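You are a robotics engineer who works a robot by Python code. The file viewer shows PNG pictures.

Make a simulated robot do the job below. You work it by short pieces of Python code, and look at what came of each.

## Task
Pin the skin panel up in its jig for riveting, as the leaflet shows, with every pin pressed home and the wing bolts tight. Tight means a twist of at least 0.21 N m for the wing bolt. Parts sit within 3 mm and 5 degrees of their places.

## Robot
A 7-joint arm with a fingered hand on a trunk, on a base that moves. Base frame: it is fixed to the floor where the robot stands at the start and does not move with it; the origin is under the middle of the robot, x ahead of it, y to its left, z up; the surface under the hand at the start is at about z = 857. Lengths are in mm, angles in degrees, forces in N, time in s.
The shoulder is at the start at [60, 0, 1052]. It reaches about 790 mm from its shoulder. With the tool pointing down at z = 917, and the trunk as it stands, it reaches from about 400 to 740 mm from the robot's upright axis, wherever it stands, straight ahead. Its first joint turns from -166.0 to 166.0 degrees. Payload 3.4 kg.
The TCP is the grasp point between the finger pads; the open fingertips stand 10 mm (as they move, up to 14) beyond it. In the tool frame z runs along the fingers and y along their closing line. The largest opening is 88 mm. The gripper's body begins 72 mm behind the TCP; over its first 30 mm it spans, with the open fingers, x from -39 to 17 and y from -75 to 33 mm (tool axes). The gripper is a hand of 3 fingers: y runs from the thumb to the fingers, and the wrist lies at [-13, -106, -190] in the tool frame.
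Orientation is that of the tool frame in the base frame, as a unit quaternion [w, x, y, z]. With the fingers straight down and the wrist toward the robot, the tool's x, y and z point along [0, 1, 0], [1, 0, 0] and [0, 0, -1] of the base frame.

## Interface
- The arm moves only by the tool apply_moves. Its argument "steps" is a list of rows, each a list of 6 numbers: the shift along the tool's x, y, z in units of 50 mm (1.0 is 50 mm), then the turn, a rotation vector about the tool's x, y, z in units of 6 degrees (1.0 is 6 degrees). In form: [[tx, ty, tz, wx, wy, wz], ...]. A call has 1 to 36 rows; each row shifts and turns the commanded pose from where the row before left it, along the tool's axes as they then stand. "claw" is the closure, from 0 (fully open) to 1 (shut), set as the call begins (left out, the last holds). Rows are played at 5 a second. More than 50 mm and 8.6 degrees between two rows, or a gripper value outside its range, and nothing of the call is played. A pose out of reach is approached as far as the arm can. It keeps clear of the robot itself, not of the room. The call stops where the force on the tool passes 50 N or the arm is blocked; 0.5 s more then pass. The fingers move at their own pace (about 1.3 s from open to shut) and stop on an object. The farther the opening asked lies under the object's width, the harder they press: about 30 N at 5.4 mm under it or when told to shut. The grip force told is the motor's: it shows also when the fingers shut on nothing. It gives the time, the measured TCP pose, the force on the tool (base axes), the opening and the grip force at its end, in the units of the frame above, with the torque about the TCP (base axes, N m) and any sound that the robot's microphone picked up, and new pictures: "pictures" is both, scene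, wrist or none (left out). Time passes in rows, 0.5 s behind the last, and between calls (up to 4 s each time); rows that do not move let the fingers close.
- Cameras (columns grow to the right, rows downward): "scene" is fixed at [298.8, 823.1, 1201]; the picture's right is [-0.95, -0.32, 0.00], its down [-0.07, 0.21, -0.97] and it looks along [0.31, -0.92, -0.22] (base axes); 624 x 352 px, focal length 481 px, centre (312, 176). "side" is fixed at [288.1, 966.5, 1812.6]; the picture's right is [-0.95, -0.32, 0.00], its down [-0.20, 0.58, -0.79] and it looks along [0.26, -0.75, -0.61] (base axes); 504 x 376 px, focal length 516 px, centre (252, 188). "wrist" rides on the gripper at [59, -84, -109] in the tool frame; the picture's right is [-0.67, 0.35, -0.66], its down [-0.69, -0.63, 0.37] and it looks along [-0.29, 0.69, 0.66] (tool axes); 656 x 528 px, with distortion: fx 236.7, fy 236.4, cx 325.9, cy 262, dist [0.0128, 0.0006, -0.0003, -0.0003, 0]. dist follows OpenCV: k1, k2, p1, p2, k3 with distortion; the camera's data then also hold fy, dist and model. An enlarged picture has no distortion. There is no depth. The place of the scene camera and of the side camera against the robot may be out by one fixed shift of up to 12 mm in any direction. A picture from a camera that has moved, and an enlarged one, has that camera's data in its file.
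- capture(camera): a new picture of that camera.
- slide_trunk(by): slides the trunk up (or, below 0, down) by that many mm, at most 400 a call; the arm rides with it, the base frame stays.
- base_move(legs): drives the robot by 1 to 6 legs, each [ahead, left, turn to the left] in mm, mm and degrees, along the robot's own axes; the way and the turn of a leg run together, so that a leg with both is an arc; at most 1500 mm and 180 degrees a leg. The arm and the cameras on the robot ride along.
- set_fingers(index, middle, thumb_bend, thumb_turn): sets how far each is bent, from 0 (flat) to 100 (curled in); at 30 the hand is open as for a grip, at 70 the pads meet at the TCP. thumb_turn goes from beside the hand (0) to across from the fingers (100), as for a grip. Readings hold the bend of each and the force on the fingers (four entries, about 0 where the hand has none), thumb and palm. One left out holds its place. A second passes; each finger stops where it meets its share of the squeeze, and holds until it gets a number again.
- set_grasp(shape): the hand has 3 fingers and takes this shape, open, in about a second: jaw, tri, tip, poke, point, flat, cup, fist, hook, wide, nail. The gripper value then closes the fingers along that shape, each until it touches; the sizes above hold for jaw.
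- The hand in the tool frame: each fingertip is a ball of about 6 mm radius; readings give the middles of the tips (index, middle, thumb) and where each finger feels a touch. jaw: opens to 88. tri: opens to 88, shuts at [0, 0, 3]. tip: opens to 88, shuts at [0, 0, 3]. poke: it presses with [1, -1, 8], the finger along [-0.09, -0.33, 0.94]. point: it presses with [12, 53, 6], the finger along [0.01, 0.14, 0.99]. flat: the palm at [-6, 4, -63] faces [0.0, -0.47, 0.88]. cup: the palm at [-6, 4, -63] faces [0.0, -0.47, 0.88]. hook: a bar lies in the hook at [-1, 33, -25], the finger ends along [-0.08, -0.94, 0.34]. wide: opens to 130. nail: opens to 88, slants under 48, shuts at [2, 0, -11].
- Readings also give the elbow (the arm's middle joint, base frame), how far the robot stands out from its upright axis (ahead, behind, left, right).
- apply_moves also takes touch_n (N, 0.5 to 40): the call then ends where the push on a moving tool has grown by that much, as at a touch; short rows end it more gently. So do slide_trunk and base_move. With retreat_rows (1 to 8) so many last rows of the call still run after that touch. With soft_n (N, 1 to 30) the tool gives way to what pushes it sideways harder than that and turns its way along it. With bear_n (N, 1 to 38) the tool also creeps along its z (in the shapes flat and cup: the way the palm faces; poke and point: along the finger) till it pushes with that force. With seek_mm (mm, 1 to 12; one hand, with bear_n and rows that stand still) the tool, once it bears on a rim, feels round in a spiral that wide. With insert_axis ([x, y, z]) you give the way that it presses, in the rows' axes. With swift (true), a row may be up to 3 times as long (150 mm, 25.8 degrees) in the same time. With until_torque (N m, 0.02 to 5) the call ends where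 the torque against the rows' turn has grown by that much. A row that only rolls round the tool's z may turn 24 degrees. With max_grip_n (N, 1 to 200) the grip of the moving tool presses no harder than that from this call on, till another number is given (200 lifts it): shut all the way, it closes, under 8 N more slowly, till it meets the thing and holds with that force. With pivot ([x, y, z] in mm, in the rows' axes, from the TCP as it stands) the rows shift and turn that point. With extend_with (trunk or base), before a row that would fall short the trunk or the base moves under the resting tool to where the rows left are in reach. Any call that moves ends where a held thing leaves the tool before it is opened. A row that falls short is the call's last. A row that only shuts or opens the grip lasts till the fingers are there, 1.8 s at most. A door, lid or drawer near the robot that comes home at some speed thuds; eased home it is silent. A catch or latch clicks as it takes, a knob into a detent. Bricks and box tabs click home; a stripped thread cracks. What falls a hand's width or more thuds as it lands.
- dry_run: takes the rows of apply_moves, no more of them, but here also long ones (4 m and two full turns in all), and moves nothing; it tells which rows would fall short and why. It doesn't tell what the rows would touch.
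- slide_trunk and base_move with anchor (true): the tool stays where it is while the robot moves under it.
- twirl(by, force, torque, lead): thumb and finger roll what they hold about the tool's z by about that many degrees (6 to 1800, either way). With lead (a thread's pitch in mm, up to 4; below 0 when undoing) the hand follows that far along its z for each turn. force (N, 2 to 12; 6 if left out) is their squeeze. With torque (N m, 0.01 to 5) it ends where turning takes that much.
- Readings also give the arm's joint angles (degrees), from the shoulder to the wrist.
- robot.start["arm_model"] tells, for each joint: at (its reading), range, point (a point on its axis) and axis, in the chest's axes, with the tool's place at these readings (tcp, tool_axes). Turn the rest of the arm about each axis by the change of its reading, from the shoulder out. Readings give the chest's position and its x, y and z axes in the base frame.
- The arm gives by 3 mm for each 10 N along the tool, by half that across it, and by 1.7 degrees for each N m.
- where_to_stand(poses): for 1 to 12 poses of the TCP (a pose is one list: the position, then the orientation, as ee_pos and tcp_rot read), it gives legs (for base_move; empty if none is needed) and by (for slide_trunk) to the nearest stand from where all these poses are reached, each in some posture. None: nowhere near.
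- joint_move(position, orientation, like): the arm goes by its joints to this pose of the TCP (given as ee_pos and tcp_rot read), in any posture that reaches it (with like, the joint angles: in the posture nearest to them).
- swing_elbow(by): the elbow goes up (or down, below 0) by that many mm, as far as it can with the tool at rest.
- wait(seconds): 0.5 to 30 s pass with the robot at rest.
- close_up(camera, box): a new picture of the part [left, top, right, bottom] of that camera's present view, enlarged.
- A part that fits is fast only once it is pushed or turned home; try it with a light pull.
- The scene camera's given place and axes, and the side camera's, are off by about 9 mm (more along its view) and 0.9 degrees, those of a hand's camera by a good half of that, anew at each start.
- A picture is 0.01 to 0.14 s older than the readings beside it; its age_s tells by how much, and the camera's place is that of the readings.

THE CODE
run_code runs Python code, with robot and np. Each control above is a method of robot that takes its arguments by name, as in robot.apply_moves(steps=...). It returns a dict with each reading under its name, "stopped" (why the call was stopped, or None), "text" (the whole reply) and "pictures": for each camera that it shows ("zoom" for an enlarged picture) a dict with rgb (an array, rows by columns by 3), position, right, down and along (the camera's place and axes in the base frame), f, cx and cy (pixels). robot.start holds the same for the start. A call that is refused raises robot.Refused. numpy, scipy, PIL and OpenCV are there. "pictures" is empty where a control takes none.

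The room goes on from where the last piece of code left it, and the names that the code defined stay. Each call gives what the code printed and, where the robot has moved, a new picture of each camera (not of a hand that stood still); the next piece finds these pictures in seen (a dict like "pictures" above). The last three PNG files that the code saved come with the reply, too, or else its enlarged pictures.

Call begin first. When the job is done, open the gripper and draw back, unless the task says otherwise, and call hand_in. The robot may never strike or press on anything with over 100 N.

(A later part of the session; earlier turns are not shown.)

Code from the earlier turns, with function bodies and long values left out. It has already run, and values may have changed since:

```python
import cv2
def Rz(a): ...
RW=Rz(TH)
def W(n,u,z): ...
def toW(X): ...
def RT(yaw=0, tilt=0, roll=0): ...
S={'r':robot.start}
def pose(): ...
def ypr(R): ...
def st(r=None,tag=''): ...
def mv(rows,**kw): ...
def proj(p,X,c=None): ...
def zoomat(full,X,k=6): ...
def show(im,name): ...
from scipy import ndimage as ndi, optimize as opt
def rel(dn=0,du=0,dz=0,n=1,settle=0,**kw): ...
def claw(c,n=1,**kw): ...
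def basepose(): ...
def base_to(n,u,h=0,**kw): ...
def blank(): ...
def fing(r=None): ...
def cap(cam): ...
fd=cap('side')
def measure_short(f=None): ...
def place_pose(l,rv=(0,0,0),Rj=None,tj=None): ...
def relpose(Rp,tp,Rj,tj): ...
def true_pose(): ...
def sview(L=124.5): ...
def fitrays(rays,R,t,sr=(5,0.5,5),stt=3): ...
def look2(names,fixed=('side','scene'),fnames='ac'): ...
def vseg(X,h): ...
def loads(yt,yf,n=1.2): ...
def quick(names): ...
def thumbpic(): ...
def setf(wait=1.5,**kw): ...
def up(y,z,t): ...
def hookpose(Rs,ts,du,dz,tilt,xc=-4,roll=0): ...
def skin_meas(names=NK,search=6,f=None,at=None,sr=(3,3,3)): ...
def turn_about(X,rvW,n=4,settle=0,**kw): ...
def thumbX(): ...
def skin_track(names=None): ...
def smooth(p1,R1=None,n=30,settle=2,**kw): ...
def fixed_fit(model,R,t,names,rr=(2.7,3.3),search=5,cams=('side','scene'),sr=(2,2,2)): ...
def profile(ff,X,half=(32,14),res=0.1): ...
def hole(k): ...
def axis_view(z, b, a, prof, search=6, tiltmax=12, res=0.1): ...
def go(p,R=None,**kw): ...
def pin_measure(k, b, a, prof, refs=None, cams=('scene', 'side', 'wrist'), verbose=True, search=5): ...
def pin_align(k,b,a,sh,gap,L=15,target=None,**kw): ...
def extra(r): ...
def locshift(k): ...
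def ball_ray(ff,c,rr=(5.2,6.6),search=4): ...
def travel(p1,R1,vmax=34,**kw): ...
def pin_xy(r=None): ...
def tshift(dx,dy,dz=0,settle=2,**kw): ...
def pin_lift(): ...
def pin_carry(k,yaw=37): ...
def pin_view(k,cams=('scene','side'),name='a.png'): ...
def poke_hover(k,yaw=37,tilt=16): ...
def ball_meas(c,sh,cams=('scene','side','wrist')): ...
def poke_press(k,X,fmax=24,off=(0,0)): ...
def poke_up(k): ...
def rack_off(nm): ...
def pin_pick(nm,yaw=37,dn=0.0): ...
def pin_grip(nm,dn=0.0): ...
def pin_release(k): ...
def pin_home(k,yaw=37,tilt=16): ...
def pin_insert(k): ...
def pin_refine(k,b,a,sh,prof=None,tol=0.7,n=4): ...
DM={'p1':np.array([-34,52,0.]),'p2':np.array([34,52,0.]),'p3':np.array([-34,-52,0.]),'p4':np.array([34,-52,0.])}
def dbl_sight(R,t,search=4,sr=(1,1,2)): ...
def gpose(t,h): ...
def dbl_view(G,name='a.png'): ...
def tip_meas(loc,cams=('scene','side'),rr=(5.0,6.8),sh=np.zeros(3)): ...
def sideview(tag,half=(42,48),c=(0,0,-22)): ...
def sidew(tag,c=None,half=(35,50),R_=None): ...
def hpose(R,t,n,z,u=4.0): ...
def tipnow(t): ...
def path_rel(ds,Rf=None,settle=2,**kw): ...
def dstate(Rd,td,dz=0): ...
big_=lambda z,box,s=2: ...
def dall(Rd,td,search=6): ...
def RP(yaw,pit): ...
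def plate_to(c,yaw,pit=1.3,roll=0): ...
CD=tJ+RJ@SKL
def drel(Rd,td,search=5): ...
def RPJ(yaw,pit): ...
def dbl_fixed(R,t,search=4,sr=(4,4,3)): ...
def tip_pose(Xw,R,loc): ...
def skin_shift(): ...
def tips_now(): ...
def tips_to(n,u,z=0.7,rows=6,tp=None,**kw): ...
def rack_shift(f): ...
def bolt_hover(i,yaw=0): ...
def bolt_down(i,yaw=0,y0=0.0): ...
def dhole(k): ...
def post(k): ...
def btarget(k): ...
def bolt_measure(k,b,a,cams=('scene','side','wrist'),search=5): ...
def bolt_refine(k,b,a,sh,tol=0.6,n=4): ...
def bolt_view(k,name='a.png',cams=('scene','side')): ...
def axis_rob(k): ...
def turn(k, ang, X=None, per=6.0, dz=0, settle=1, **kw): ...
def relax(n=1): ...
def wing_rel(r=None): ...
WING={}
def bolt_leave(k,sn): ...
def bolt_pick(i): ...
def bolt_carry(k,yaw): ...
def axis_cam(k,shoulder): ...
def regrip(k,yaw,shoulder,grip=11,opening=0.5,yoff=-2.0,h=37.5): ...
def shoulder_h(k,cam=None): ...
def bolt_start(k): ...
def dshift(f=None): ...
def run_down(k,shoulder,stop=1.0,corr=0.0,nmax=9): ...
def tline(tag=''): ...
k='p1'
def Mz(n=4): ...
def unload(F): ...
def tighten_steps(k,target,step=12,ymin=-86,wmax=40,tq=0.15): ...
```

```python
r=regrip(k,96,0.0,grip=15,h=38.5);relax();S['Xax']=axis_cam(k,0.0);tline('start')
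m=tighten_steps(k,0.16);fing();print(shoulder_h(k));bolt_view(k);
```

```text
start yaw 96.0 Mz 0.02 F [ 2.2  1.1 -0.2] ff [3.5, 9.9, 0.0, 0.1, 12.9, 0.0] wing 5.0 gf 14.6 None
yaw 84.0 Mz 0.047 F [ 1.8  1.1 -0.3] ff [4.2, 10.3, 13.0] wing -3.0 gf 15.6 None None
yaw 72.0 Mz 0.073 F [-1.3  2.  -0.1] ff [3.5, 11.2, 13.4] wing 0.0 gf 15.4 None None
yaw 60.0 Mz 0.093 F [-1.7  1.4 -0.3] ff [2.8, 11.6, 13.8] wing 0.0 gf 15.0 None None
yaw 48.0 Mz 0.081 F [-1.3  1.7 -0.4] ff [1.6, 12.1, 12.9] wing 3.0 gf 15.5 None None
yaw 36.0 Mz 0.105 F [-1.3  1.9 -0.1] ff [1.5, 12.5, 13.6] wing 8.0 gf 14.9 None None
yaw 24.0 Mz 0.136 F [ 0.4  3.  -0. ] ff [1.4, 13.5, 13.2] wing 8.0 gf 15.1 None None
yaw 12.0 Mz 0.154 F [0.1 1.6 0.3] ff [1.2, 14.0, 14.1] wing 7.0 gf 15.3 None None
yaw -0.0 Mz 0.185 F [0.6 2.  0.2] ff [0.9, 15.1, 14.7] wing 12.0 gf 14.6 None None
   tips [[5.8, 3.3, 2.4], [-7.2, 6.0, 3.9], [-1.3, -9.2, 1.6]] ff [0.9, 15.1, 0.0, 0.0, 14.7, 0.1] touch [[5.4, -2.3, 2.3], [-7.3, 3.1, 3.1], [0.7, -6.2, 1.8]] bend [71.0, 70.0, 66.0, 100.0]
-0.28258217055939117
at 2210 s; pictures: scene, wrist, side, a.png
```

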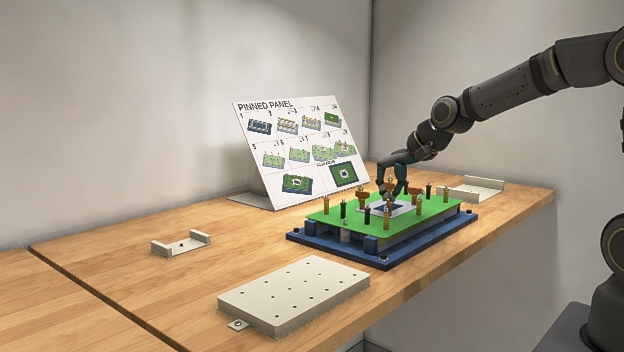

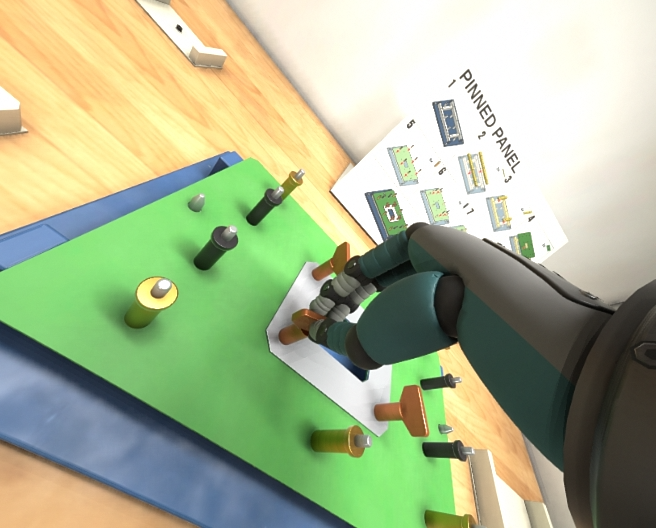

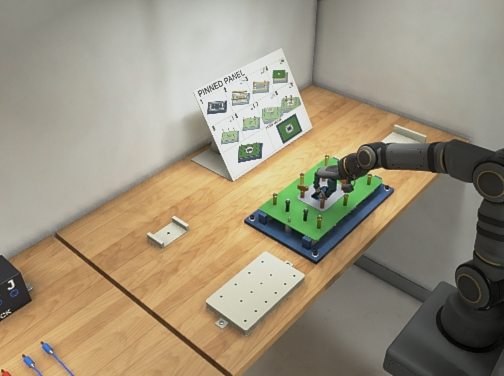

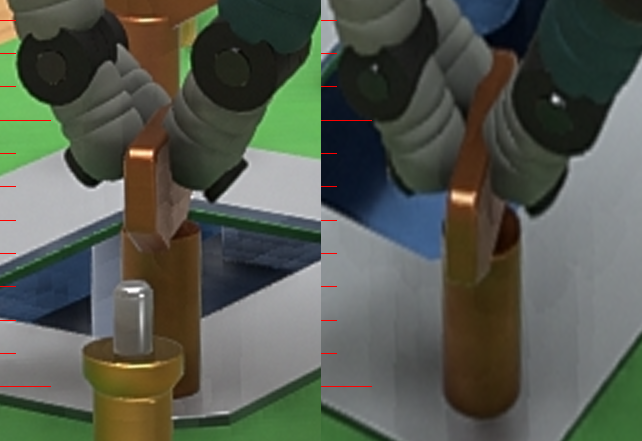

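```python
claw(1,2,max_grip_n=19);tline('grip')
m=tighten_steps(k,0.265,step=9,wmax=45);m,F=Mz(8);print('final',m,F);fing();bolt_view(k);
```

```text
grip yaw -0.0 Mz 0.176 F [0.3 1.5 0.1] ff [1.3, 16.4, 0.1, 0.0, 17.4, 0.1] wing 15.0 gf 19.5 None
yaw -9.0 Mz 0.209 F [1.1 2.  1. ] ff [1.4, 18.1, 18.3] wing 15.0 gf 19.1 None None
yaw -18.0 Mz 0.257 F [-2.4  1.6 -0.7] ff [0.8, 17.5, 20.6] wing 13.0 gf 19.1 None None
yaw -27.0 Mz 0.265 F [ 1.7  2.1 -0.3] ff [1.1, 19.2, 19.2] wing 12.0 gf 19.2 None None
final 0.26562227572189484 [ 1.53  2.02 -0.06]
   tips [[5.8, 2.9, 4.0], [-6.6, 5.5, 4.2], [-1.3, -9.2, 1.6]] ff [1.1, 19.1, 0.1, 0.0, 19.1, 0.0] touch [[3.7, -1.7, 2.2], [-7.8, 3.2, 2.9], [0.7, -5.2, 2.3]] bend [71.0, 69.0, 67.0, 100.0]
at 2221 s; pictures: scene, wrist, side, a.png
```

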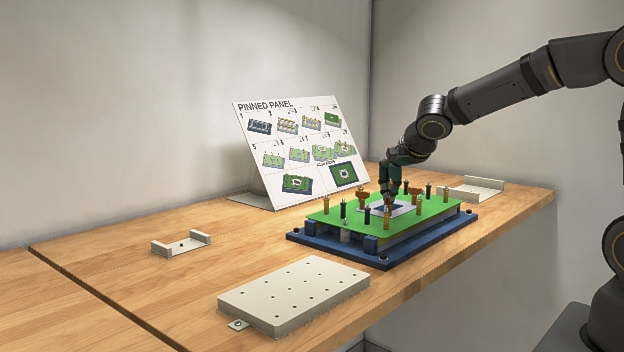

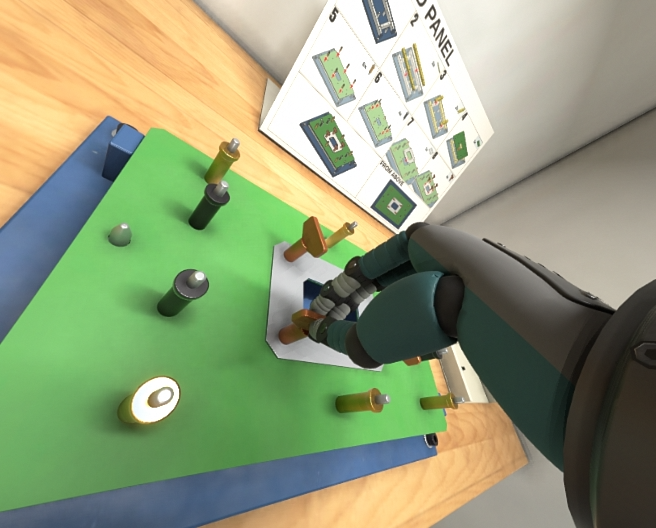

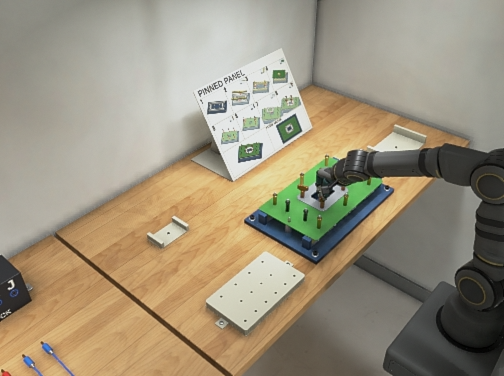

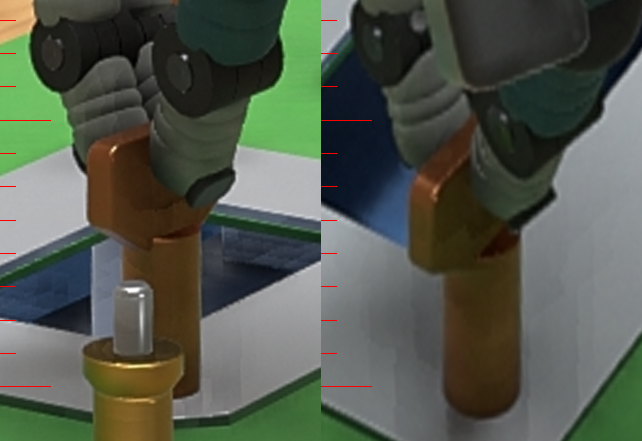

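```python
r=turn(k,-8,X=S['Xax'],per=2.7,until_torque=0.15,settle=0);print(extra(r));m,F=Mz(8);print('final',round(m,3),F.round(1));TQ={k:m}
def wing_angle(k,show_=None):
    # wing direction (as hand yaw, mod 180) from the red outline in the side camera
    b=post(k);z=zoomat(fd,b+[0,0,35],6);g=z['rgb'].astype(np.float32);red=ndi.gaussian_filter((g[...,0]-g[...,1])/(g[...,0]+g[...,1]+1),1)>0.13
    best=[]
    for an in np.arange(0,180,2.):
        Rw=RW@Rz(an);pts=np.array([[sx*3,sy*w,h] for sx in(-1,1) for sy in(-1,1) for w,h in((15.3,39.6),(15.3,30),(6,22))])
        uv=proj(z,b+pts@Rw.T);m_=np.zeros(red.shape,np.uint8);cv2.fillConvexPoly(m_,cv2.convexHull(np.round(uv).astype(np.int32)),1)
        best.append((red&(m_>0)).sum()-(~red&(m_>0)).sum())
    an=2.*int(np.argmax(best));return an
def release_tight(k):
    claw(0.55,4,max_grip_n=11);m,F=Mz(3);print('open Mz',round(m,3),S['r']['finger forces'])
    r=rel(dz=25,n=4,touch_n=3)
    if r['stopped']: raise RuntimeError('stopped on rise')
    rel(dz=35,n=3)
release_tight('p1')
travel(pose()[0]+W(0,-30,10),RT(30,4.5))
print({q:wing_angle(q) for q in DM},WING)
z=zoomat(fd,CD+[0,0,20],5);show(z['rgb'],'a.png')
```

```text
{}
final 0.259 [2.7 0.7 0.1]
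open Mz -0.003 [0.1, 0.1, 0.0, 0.0, 0.0, 0.0]
{'p1': 2.0, 'p2': 36.0, 'p3': 104.0, 'p4': 80.0} {'p4': np.float64(99.42573191079984), 'p2': np.float64(107.02893972719554), 'p3': np.float64(113.13570933831173)}
at 2235 s; pictures: scene, wrist, side, a.png
```

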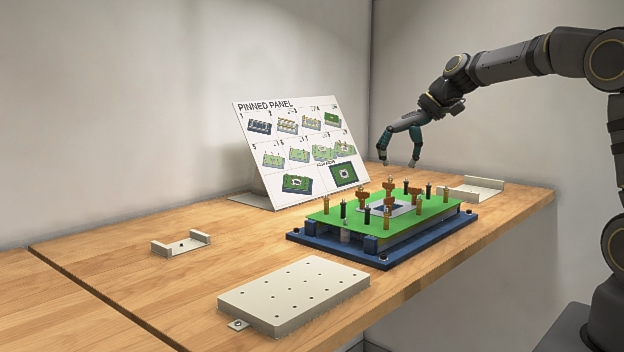

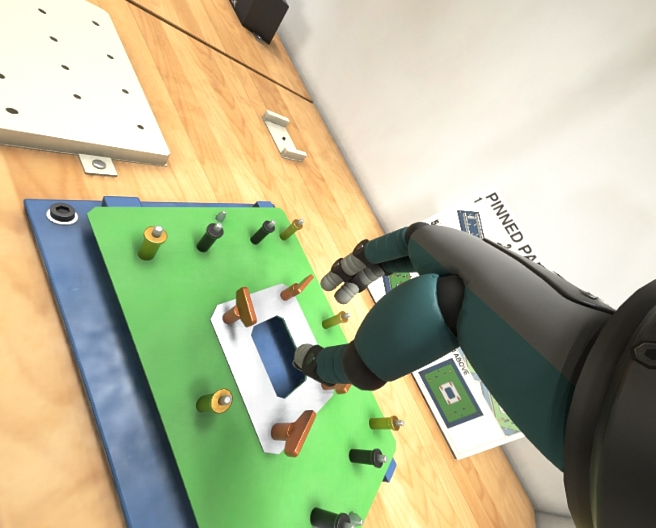

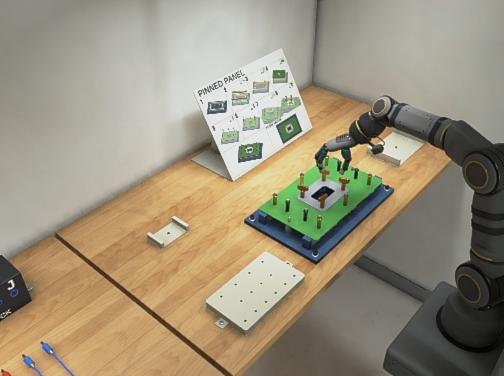

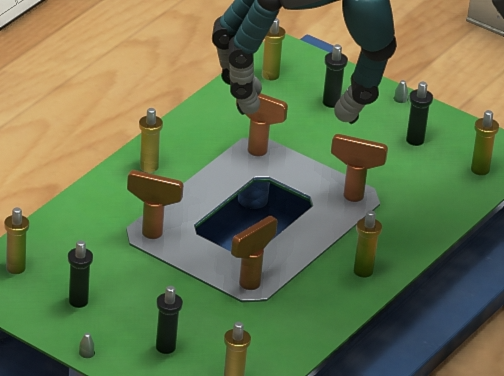

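```python
st();print(basepose())
travel(W(497,10,1015),RT(5,4.5));st()
base_to(-18,20);st()
claw(0.5,2,max_grip_n=11)
k='p3'
print(toW(post(k)))
travel(post(k)*[1,1,0]+[0,0,1010],RT(50,4.5));st()
travel(post(k)*[1,1,0]+[0,0,1005],RT(96,4.5));st()
fs=cap('scene');fd=cap('side');print(shoulder_h(k))
bolt_view(k,cams=('scene','side','wrist'))
```

```text
W [ 497.5   15.5 1011.7] ypr [29.6  4.2  0. ] F [0.8 0.5 0.1] M [-0.01 -0.02  0.03] w 39.3 gf 0.0 stop: None 
[-15.65  83.98  -0.4 ]
 W [ 499.     9.4 1014.9] ypr [5.5 4.7 0. ] F [ 0.   0.  -0.3] M [ 0.03 -0.01  0.01] w 39.3 gf 0.1 stop: None 
base [-20.1  18.5  -0.4] None
 W [ 496.1  -52.6 1015.9] ypr [5.5 4.7 0. ] F [-0.2  0.9 -1.1] M [ 0.03 -0.01 -0.04] w 39.3 gf 0.0 stop: None 
[497.47 -56.03 903.21]
 W [ 497.3  -57.6 1008.4] ypr [50.   4.3 -0.1] F [-0.1 -0.3 -0.2] M [-0.01 -0.01  0.02] w 43.8 gf 0.0 stop: None 
 W [ 497.6  -55.5 1005.4] ypr [95.6  4.5  0.1] F [ 0.5 -0.4 -0.4] M [-0.01  0.02  0.01] w 43.8 gf 0.1 stop: None 
0.9341195894670151
at 2246 s; pictures: scene, wrist, side, a.png
```

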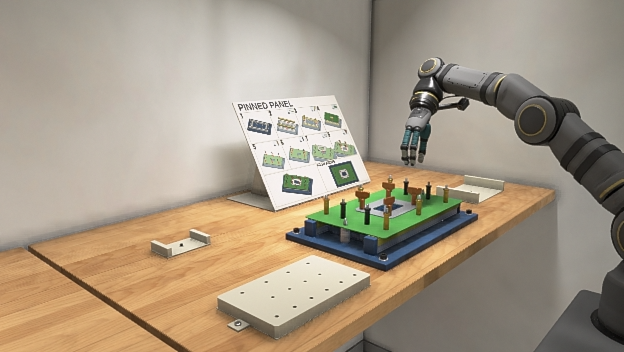

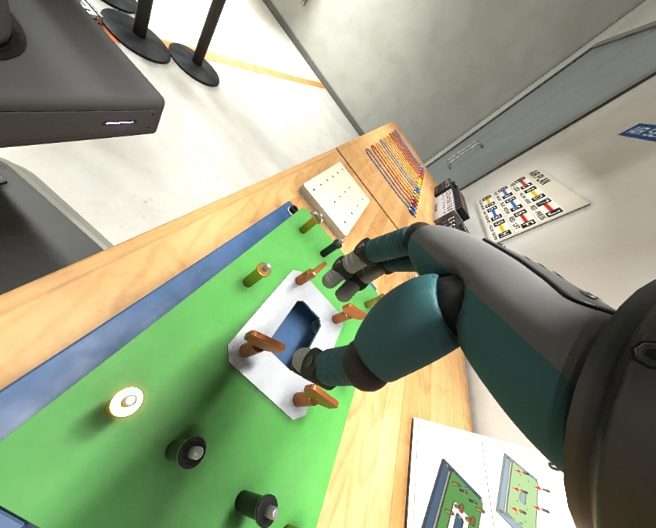

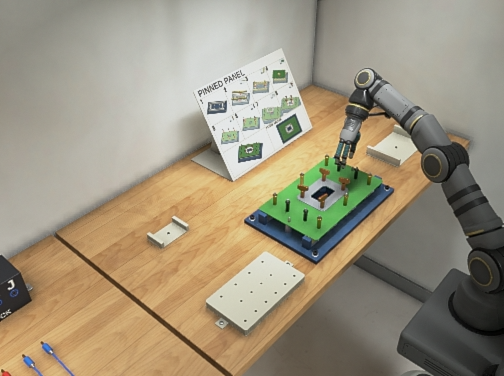

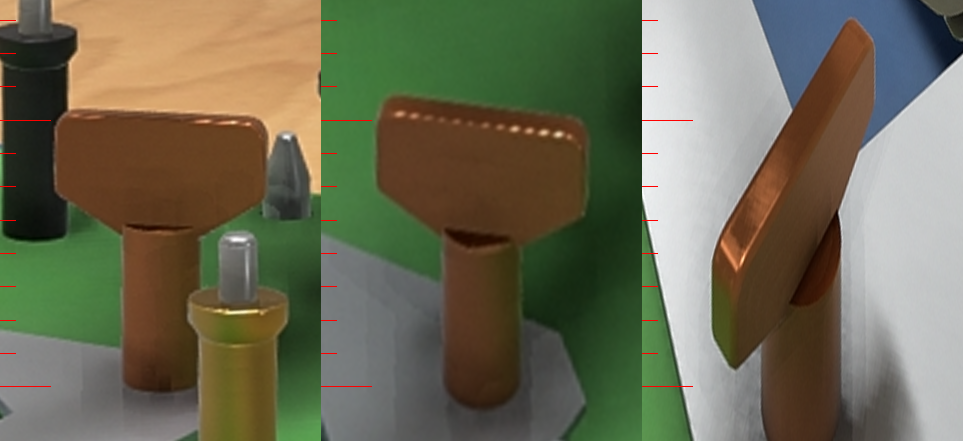

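```python
k='p3';sh=0.9
R=RT(96,4.5)
tgt=post(k)+[0,0,38.5+sh]+R@np.array([0,2,0])
r=go(tgt+[0,0,25],R);st()
r=go(tgt,R,touch_n=3);st();fing()
S['Xax']=axis_cam(k,sh);print(toW(S['Xax']),S['axdbg'])
r=regrip(k,96,sh,grip=15,h=38.5);relax();fing()
S['Xax']=axis_cam(k,sh);print(toW(S['Xax']),S['axdbg']);tline()
```

```text
W [496.6 -53.5 968. ] ypr [96.2  4.4  0.1] F [ 0.5  0.3 -0.4] M [ 0.07 -0.01  0.02] w 43.8 gf 0.1 stop: None 
 W [496.5 -53.4 943. ] ypr [96.4  4.7 -0.4] F [0.5 0.  0.7] M [ 0.02 -0.    0.02] w 43.8 gf 0.0 stop: None 
   tips [[6.6, 28.0, 4.2], [-8.4, 28.0, 2.9], [-0.4, -28.3, 2.1]] ff [0.0, 0.1, 0.1, 0.0, 0.0, 0.1] touch None bend [49.0, 50.0, 50.0, 100.0]
[496.74 -55.89 903.11] (0.7, 0.25, 0.77, 0.22)
   tips [[6.6, 4.1, 3.1], [-9.2, 5.5, 4.6], [0.1, -7.7, 2.1]] ff [5.0, 7.1, 0.0, 0.0, 13.8, 0.0] touch [[5.5, -0.3, 2.2], [-8.9, 2.8, 3.1], [-0.1, -4.7, 4.1]] bend [71.0, 70.0, 68.0, 100.0]
[498.5  -56.03 903.11] (-0.9, -0.5, 0.74, 0.23)
 yaw 96.0 Mz 0.03 F [-1.1 -1.9  0.2] ff [5.1, 7.0, 0.1, 0.0, 13.8, 0.1] wing 1.0 gf 14.7 None
at 2255 s; pictures: scene, wrist, side, 3994_zoom.png, 3997_zoom.png, 4003_zoom.png
```

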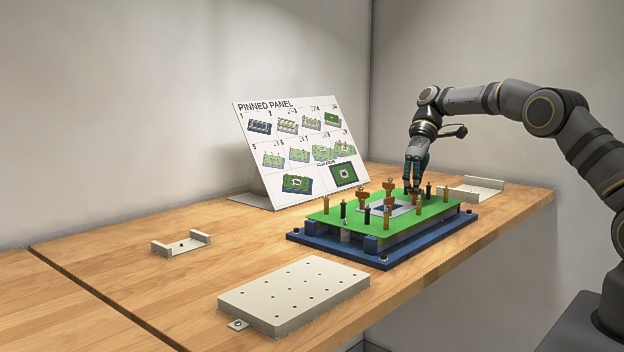

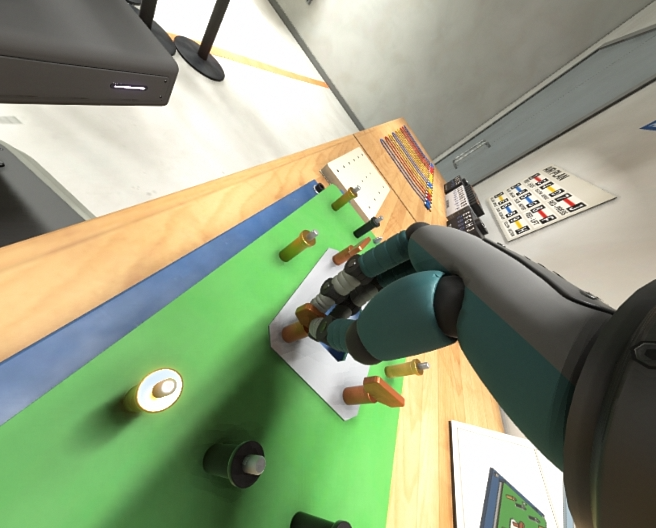

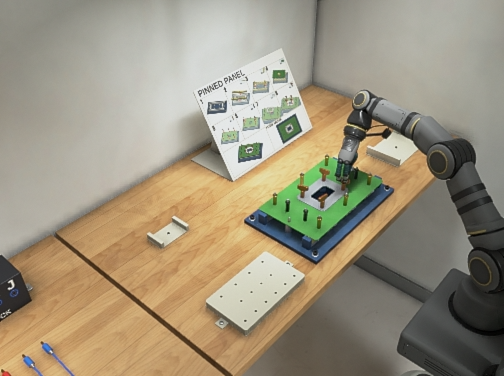

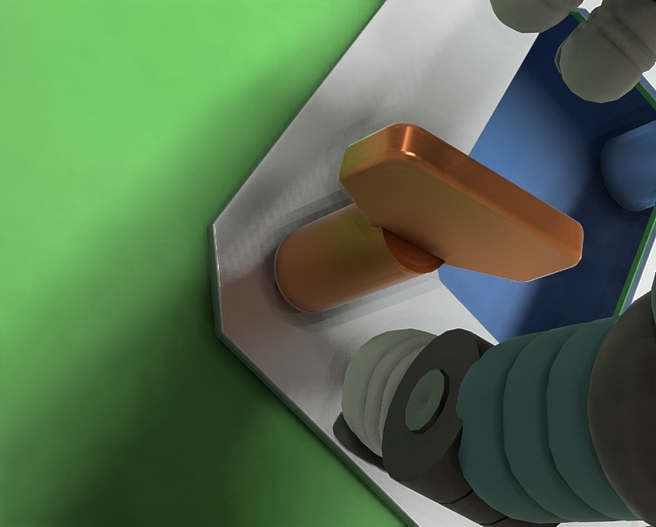

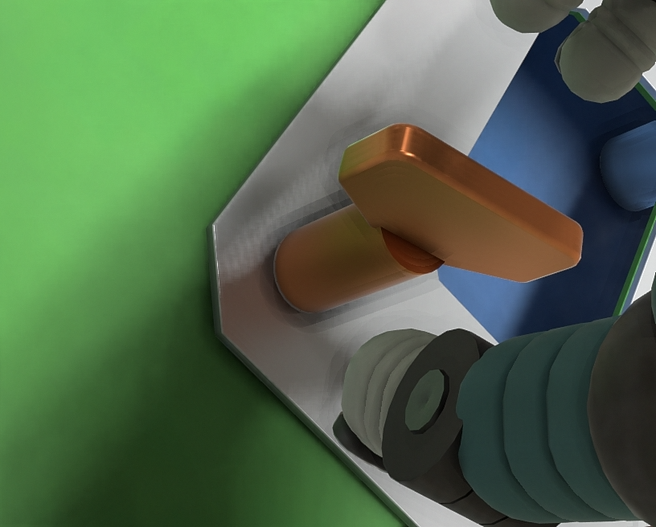

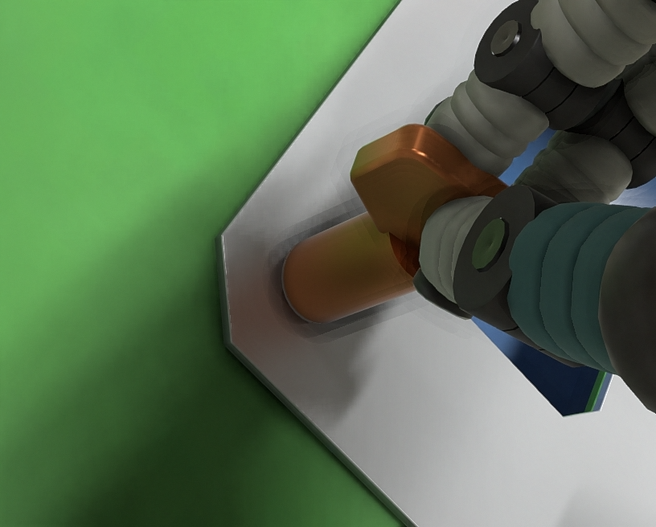

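```python
S['Xax']=0.5*(S['Xax']+W(496.9,-55.9,903.1))
r=turn(k,-180,X=S['Xax'],per=6,dz=-0.5,until_torque=0.12)
st();print(extra(r).get('heard'));m=tline()
fs=cap('scene');fd=cap('side');print(shoulder_h(k))
blank() if False else None
```

```text
W [497.7 -56.5 940.5] ypr [-83.9   4.5  -0.5] F [ 3.1  0.9 -0.6] M [0.   0.   0.05] w 0.8 gf 15.2 stop: None 
None
 yaw -84.0 Mz 0.022 F [ 2.9 -0.1  0.5] ff [6.3, 8.5, 0.0, 0.0, 13.9, 0.0] wing 7.0 gf 15.3 None
0.23411958946701583
at 2262 s; pictures: scene, wrist, side, 4014_zoom.png
```

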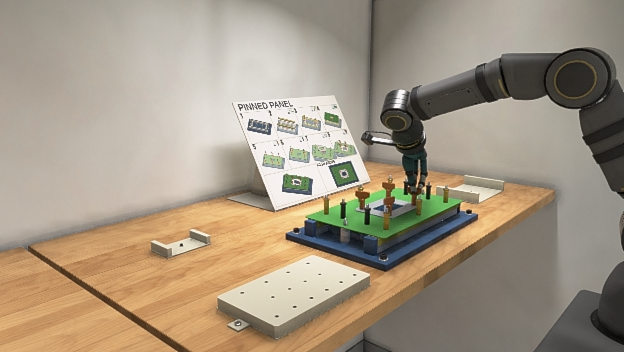

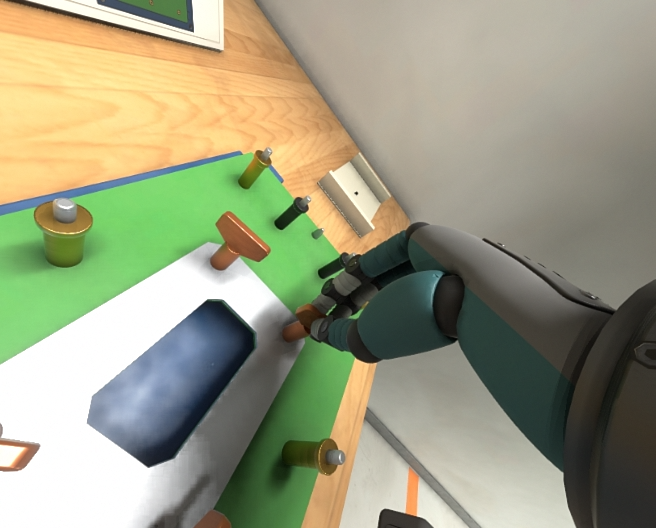

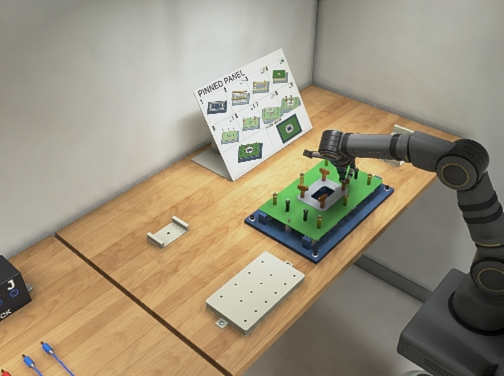

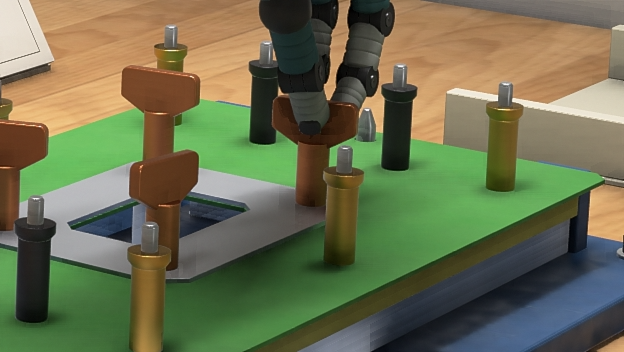

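```python
r=regrip(k,96,0.3,grip=15,h=38.5);relax();fing()
S['Xax']=axis_cam(k,0.3);print(toW(S['Xax']),S['axdbg']);tline()
m=tighten_steps(k,0.17,step=20,ymin=-86)
```

```text
tips [[6.5, 4.4, 2.4], [-7.1, 5.7, 4.6], [-0.1, -7.1, 3.1]] ff [5.2, 7.7, 0.1, 0.0, 14.3, 0.0] touch [[6.7, 1.1, 1.8], [-7.9, 1.3, 3.0], [0.1, -3.7, 3.0]] bend [71.0, 70.0, 69.0, 100.0]
[498.   -56.11 902.51] (-0.5, -0.2, 0.74, 0.23)
 yaw 96.0 Mz 0.052 F [-1.5 -1.3  0.6] ff [5.2, 7.7, 0.0, 0.0, 14.1, 0.0] wing 6.0 gf 15.0 None
yaw 76.0 Mz 0.032 F [-2.2 -1.9 -0.1] ff [4.8, 7.8, 14.6] wing 2.0 gf 15.4 None None
yaw 56.0 Mz 0.034 F [ 1.7 -2.3 -0.7] ff [3.1, 9.5, 14.2] wing 3.0 gf 15.2 None None
yaw 36.0 Mz -0.002 F [-0.4 -1.3 -2.5] ff [6.0, 7.3, 14.2] wing -3.0 gf 15.3 None None
yaw 16.0 Mz 0.049 F [-1.1 -0.8 -2.3] ff [4.2, 8.3, 13.9] wing -1.0 gf 15.0 None None
yaw -4.0 Mz 0.051 F [-2.3 -0.5 -2.4] ff [4.4, 7.6, 14.6] wing 4.0 gf 14.9 None None
yaw -24.0 Mz -0.004 F [-2.8 -1.  -1.1] ff [4.8, 6.8, 14.1] wing 6.0 gf 14.9 None None
yaw -44.0 Mz 0.041 F [-1.8  0.3 -0.1] ff [4.8, 8.0, 14.4] wing -4.0 gf 14.6 None None
yaw -64.0 Mz 0.031 F [ 0.9  0.4 -0. ] ff [4.6, 8.5, 14.4] wing -3.0 gf 14.8 None None
yaw -84.0 Mz 0.003 F [ 1.4  1.8 -0.2] ff [5.2, 8.2, 14.7] wing -5.0 gf 14.7 None None
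at 2304 s; pictures: scene, wrist, side, 4019_zoom.png, 4026_zoom.png
```

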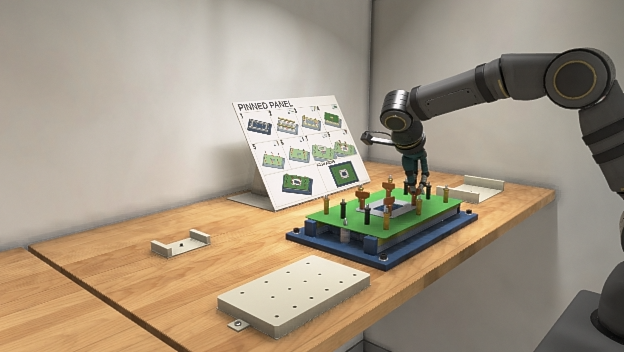

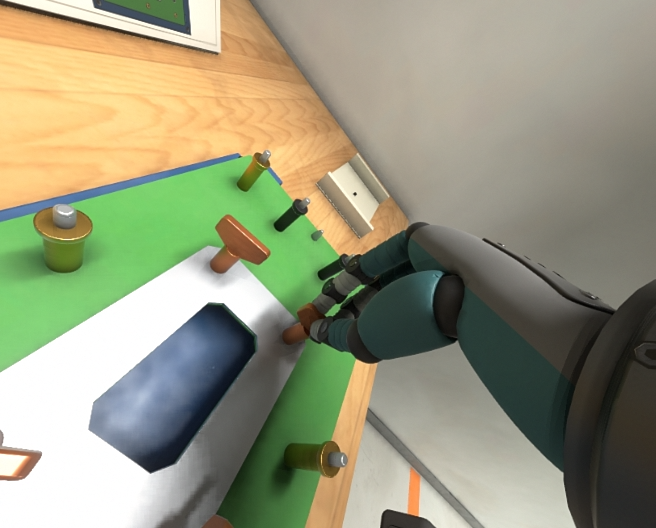

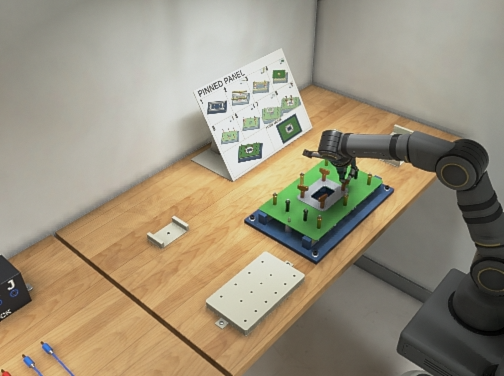

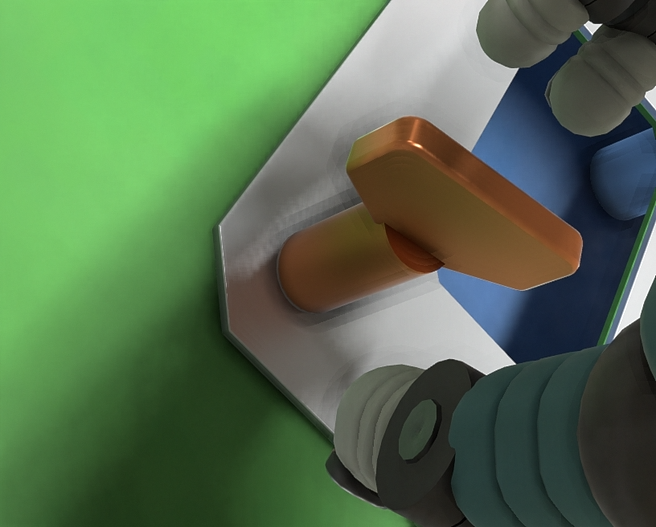

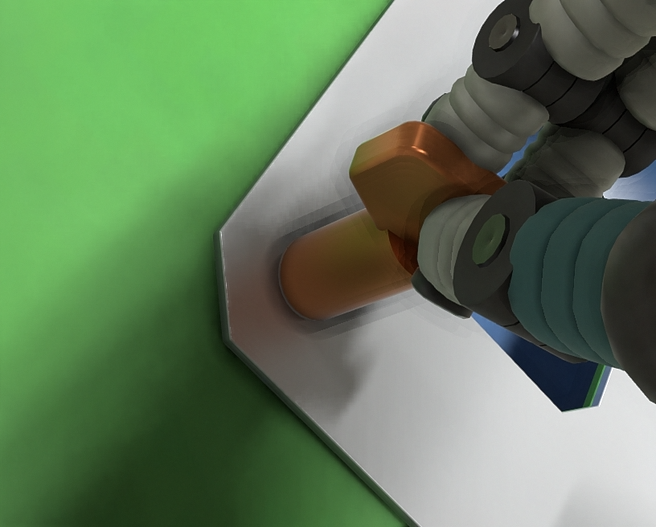

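```python
r=regrip(k,96,0.0,grip=15,h=38.5);relax();fing()
S['Xax']=axis_cam(k,0.0);print(toW(S['Xax']),S['axdbg']);tline()
m=tighten_steps(k,0.17,step=14,ymin=-86)
```

```text
tips [[9.5, 5.4, 3.7], [-8.2, 5.1, 3.4], [0.3, -7.2, 3.5]] ff [9.4, 5.2, 0.0, 0.1, 16.0, 0.1] touch [[9.1, 1.8, 4.3], [-8.5, 0.5, 1.1], [0.3, -3.0, 2.9]] bend [68.0, 70.0, 70.0, 100.0]
[497.45 -56.88 902.21] (-0.4, 0.75, 0.76, 0.22)
 yaw 96.0 Mz -0.02 F [-0.3 -1.  -0.2] ff [10.3, 6.8, 0.1, 0.0, 17.5, 0.1] wing 9.0 gf 14.8 None
yaw 82.0 Mz 0.032 F [-1.9 -0.3  0.3] ff [9.0, 7.3, 16.5] wing 8.0 gf 14.5 None None
yaw 68.0 Mz 0.054 F [-2.4  1.7  0. ] ff [7.4, 8.3, 14.8] wing 15.0 gf 15.3 None None
yaw 54.0 Mz 0.047 F [ 1.  -2.  -0.8] ff [6.4, 8.7, 16.7] wing 9.0 gf 15.3 None None
yaw 40.0 Mz -0.001 F [ 3.2 -3.6 -2.3] ff [6.7, 7.6, 15.3] wing 14.0 gf 15.2 None None
yaw 26.0 Mz 0.039 F [-0.8 -4.   0.1] ff [6.6, 6.8, 16.0] wing 3.0 gf 15.1 None None
yaw 12.0 Mz 0.077 F [-3.   1.7 -0.9] ff [5.3, 8.2, 15.7] wing 10.0 gf 15.3 None None
yaw -2.0 Mz 0.07 F [-2.3  0.6 -0.1] ff [5.5, 9.2, 17.1] wing 18.0 gf 15.0 None None
yaw -16.0 Mz 0.094 F [-1.1  0.3 -0.4] ff [5.3, 10.1, 16.6] wing 12.0 gf 15.4 None None
yaw -29.0 Mz 0.198 F [0.6 1.6 2.7] ff [4.2, 14.7, 17.9] wing 20.0 gf 15.2 None None
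at 2346 s; pictures: scene, wrist, side, 4073_zoom.png, 4080_zoom.png
```

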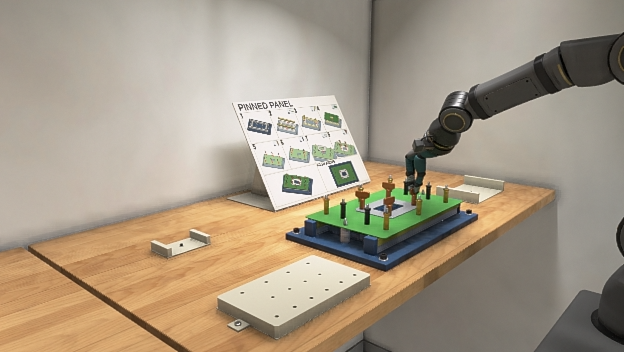

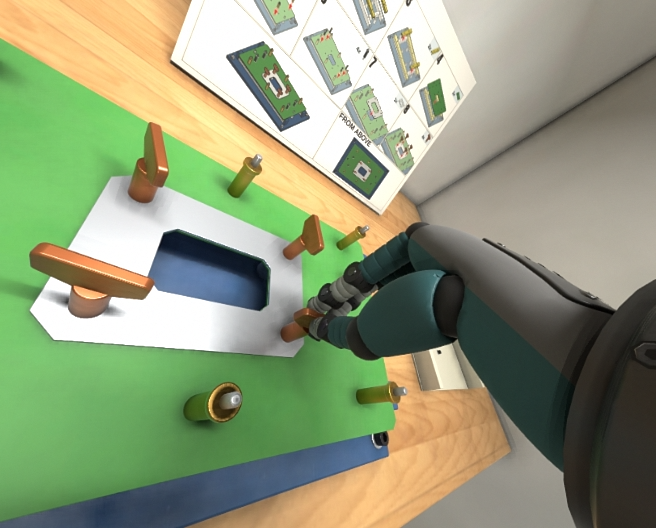

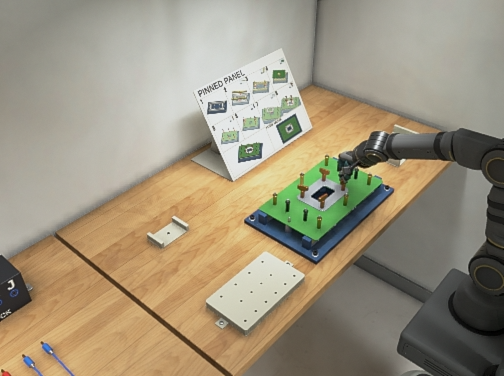

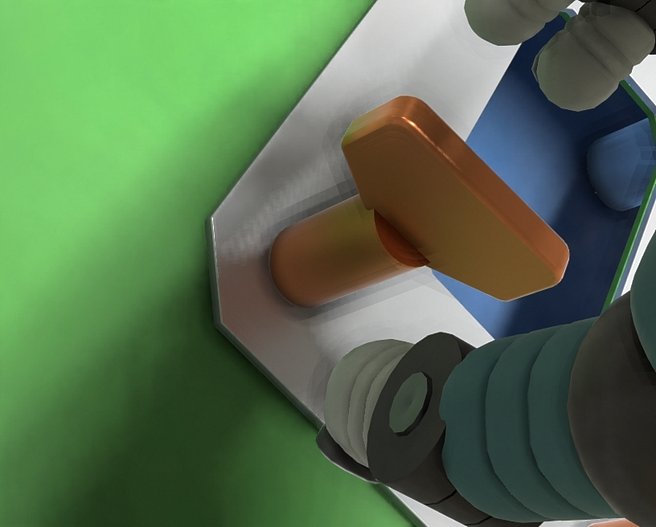

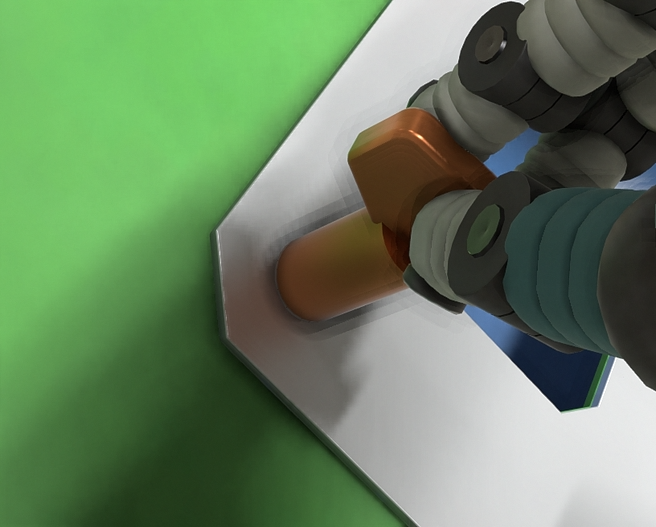

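```python
claw(1,2,max_grip_n=19);m,F=Mz(8);print(m,F)
def fine(k,target,step=7,n=8,ymin=-86):
    m=0
    while ypr(pose()[1])[0]-step>=ymin:
        r=turn(k,-step,X=S['Xax'],per=2.4,dz=-0.02,until_torque=0.15,settle=0);h=extra(r).get('heard')
        m,F=Mz(n);r2=S['r'];print('yaw',ypr(pose()[1])[0].round(0),'Mz',round(m,3),'F',F.round(1),'ff',[r2['finger forces'][i] for i in (0,1,4)],'wing',wing_rel().round(0),'gf',r2['grasp_force'],h,str(r['stopped'])[:30])
        if m>target or r['stopped'] or abs(wing_rel())>40: break
        unload(F)
    return m
m=fine(k,0.25)
```

```text
0.18928009681798305 [1.12 1.22 2.84]
yaw -36.0 Mz 0.207 F [0.  1.7 0.3] ff [4.0, 17.1, 22.2] wing 21.0 gf 18.7 None None
yaw -43.0 Mz 0.233 F [-1.3  0.8  0.5] ff [3.9, 17.8, 23.3] wing 21.0 gf 19.1 None None
yaw -50.0 Mz 0.253 F [-1.2  0.9  2.5] ff [3.9, 18.3, 23.7] wing 22.0 gf 19.3 None None
at 2360 s; pictures: scene, wrist, side
```

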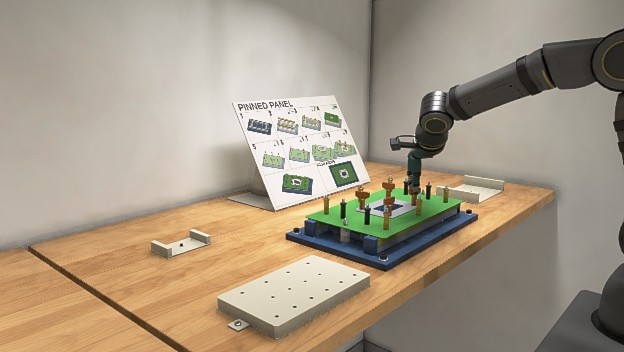

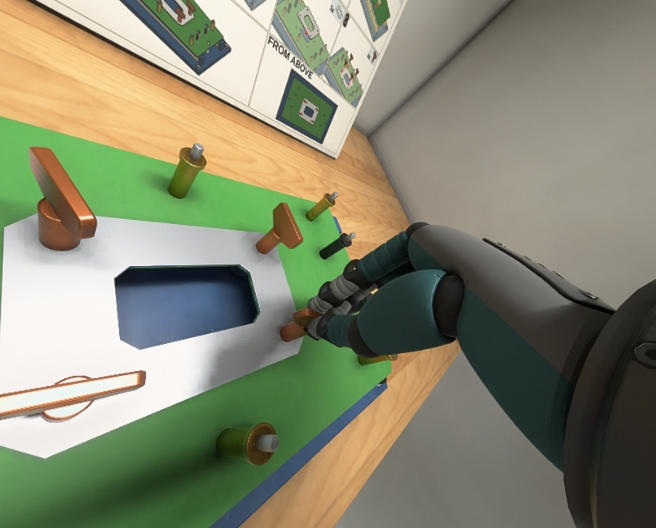

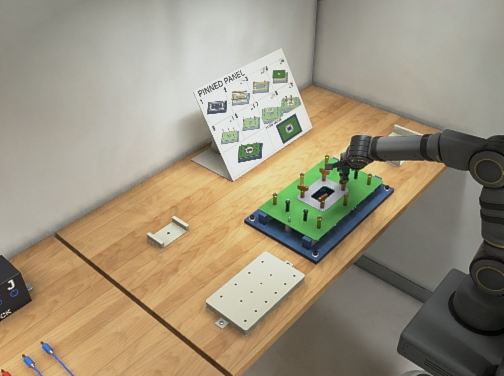

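```python
m=fine(k,0.265,step=7)
m,F=Mz(8);print(m,F);TQ[k]=m
release_tight(k);st()
fs=cap('scene');fd=cap('side')
bolt_view(k,cams=('scene','side','wrist'))
```

```text
yaw -57.0 Mz 0.279 F [-1.3  1.   0.3] ff [3.8, 18.5, 24.1] wing 22.0 gf 18.8 None None
0.2600652203360763 [-1.46  0.81  0.28]
open Mz 0.005 [0.2, 0.0, 0.0, 0.1, 0.0, 0.1]
 W [ 499.1  -58.5 1000. ] ypr [-57.9   5.2  -0.6] F [-0.6 -0.4  0.3] M [ 0.01 -0.01  0.03] w 39.4 gf 0.0 stop: None
at 2371 s; pictures: scene, wrist, side, a.png
```

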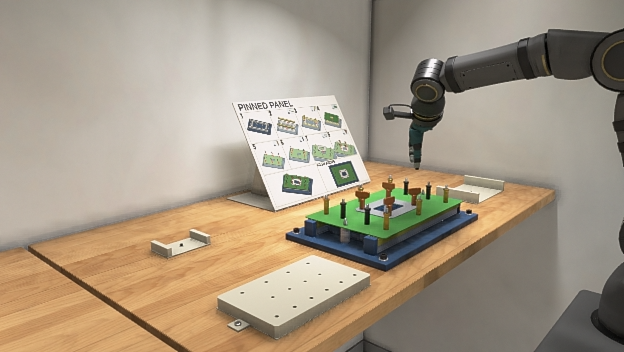

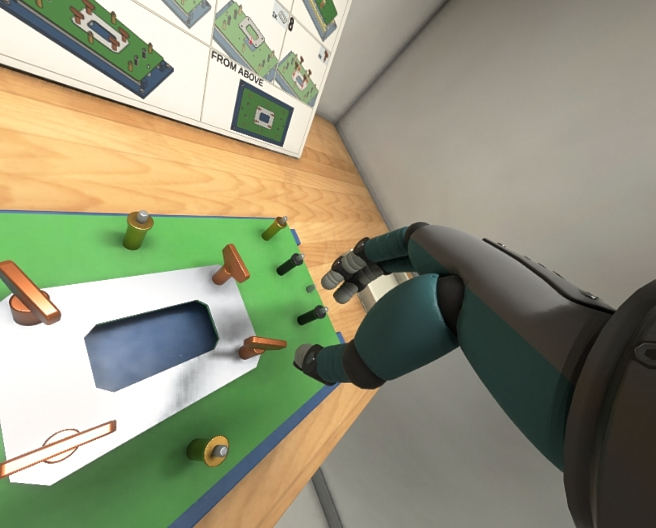

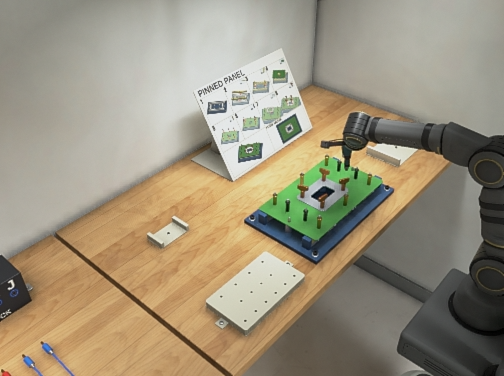

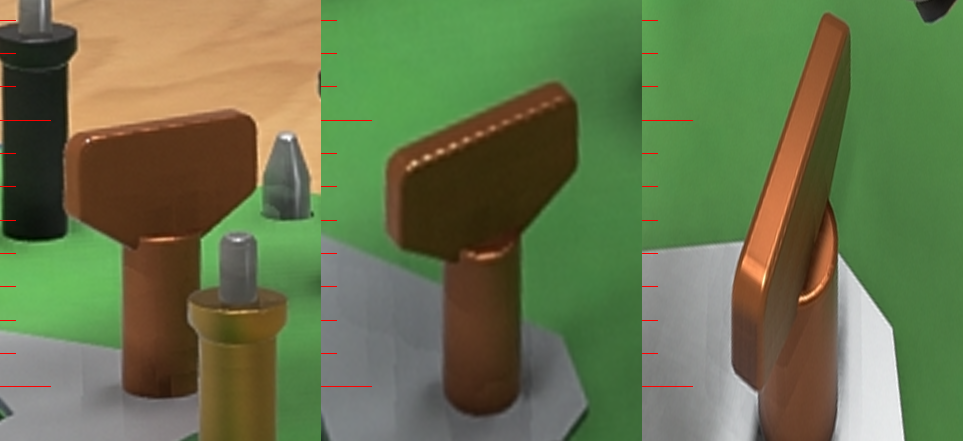

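```python
travel(W(500,-45,1015),RT(0,4.5));st()
base_to(42,10);st()
claw(0.5,2,max_grip_n=11)
k='p4'
travel(post(k)*[1,1,0]+[0,0,1010],RT(45,4.5));st()
travel(post(k)*[1,1,0]+[0,0,1005],RT(93,4.5));st()
fs=cap('scene');fd=cap('side');print(shoulder_h(k))
bolt_view(k,cams=('scene','side','wrist'))
```

```text
W [ 497.6  -44.6 1015.4] ypr [-0.   4.5  0. ] F [0.9 0.  0.1] M [-0.01 -0.    0.  ] w 39.4 gf 0.0 stop: None 
base [41.  10.7 -0.4] None
 W [ 561.4  -53.1 1015.9] ypr [-0.   4.5  0. ] F [-0.4  0.8  0.1] M [ 0.02  0.01 -0.02] w 39.4 gf 0.1 stop: None 
 W [ 565.4  -57.1 1010.7] ypr [44.7  4.5 -0.2] F [ 1.3 -0.3  0.1] M [-0.02  0.04  0.03] w 42.5 gf 0.1 stop: None 
 W [ 566.4  -55.9 1004.7] ypr [93.2  4.4  0.3] F [ 0.3 -0.2 -0.3] M [-0.01 -0.    0.04] w 42.5 gf 0.0 stop: None 
18.631279245059236
at 2386 s; pictures: scene, wrist, side, a.png
```

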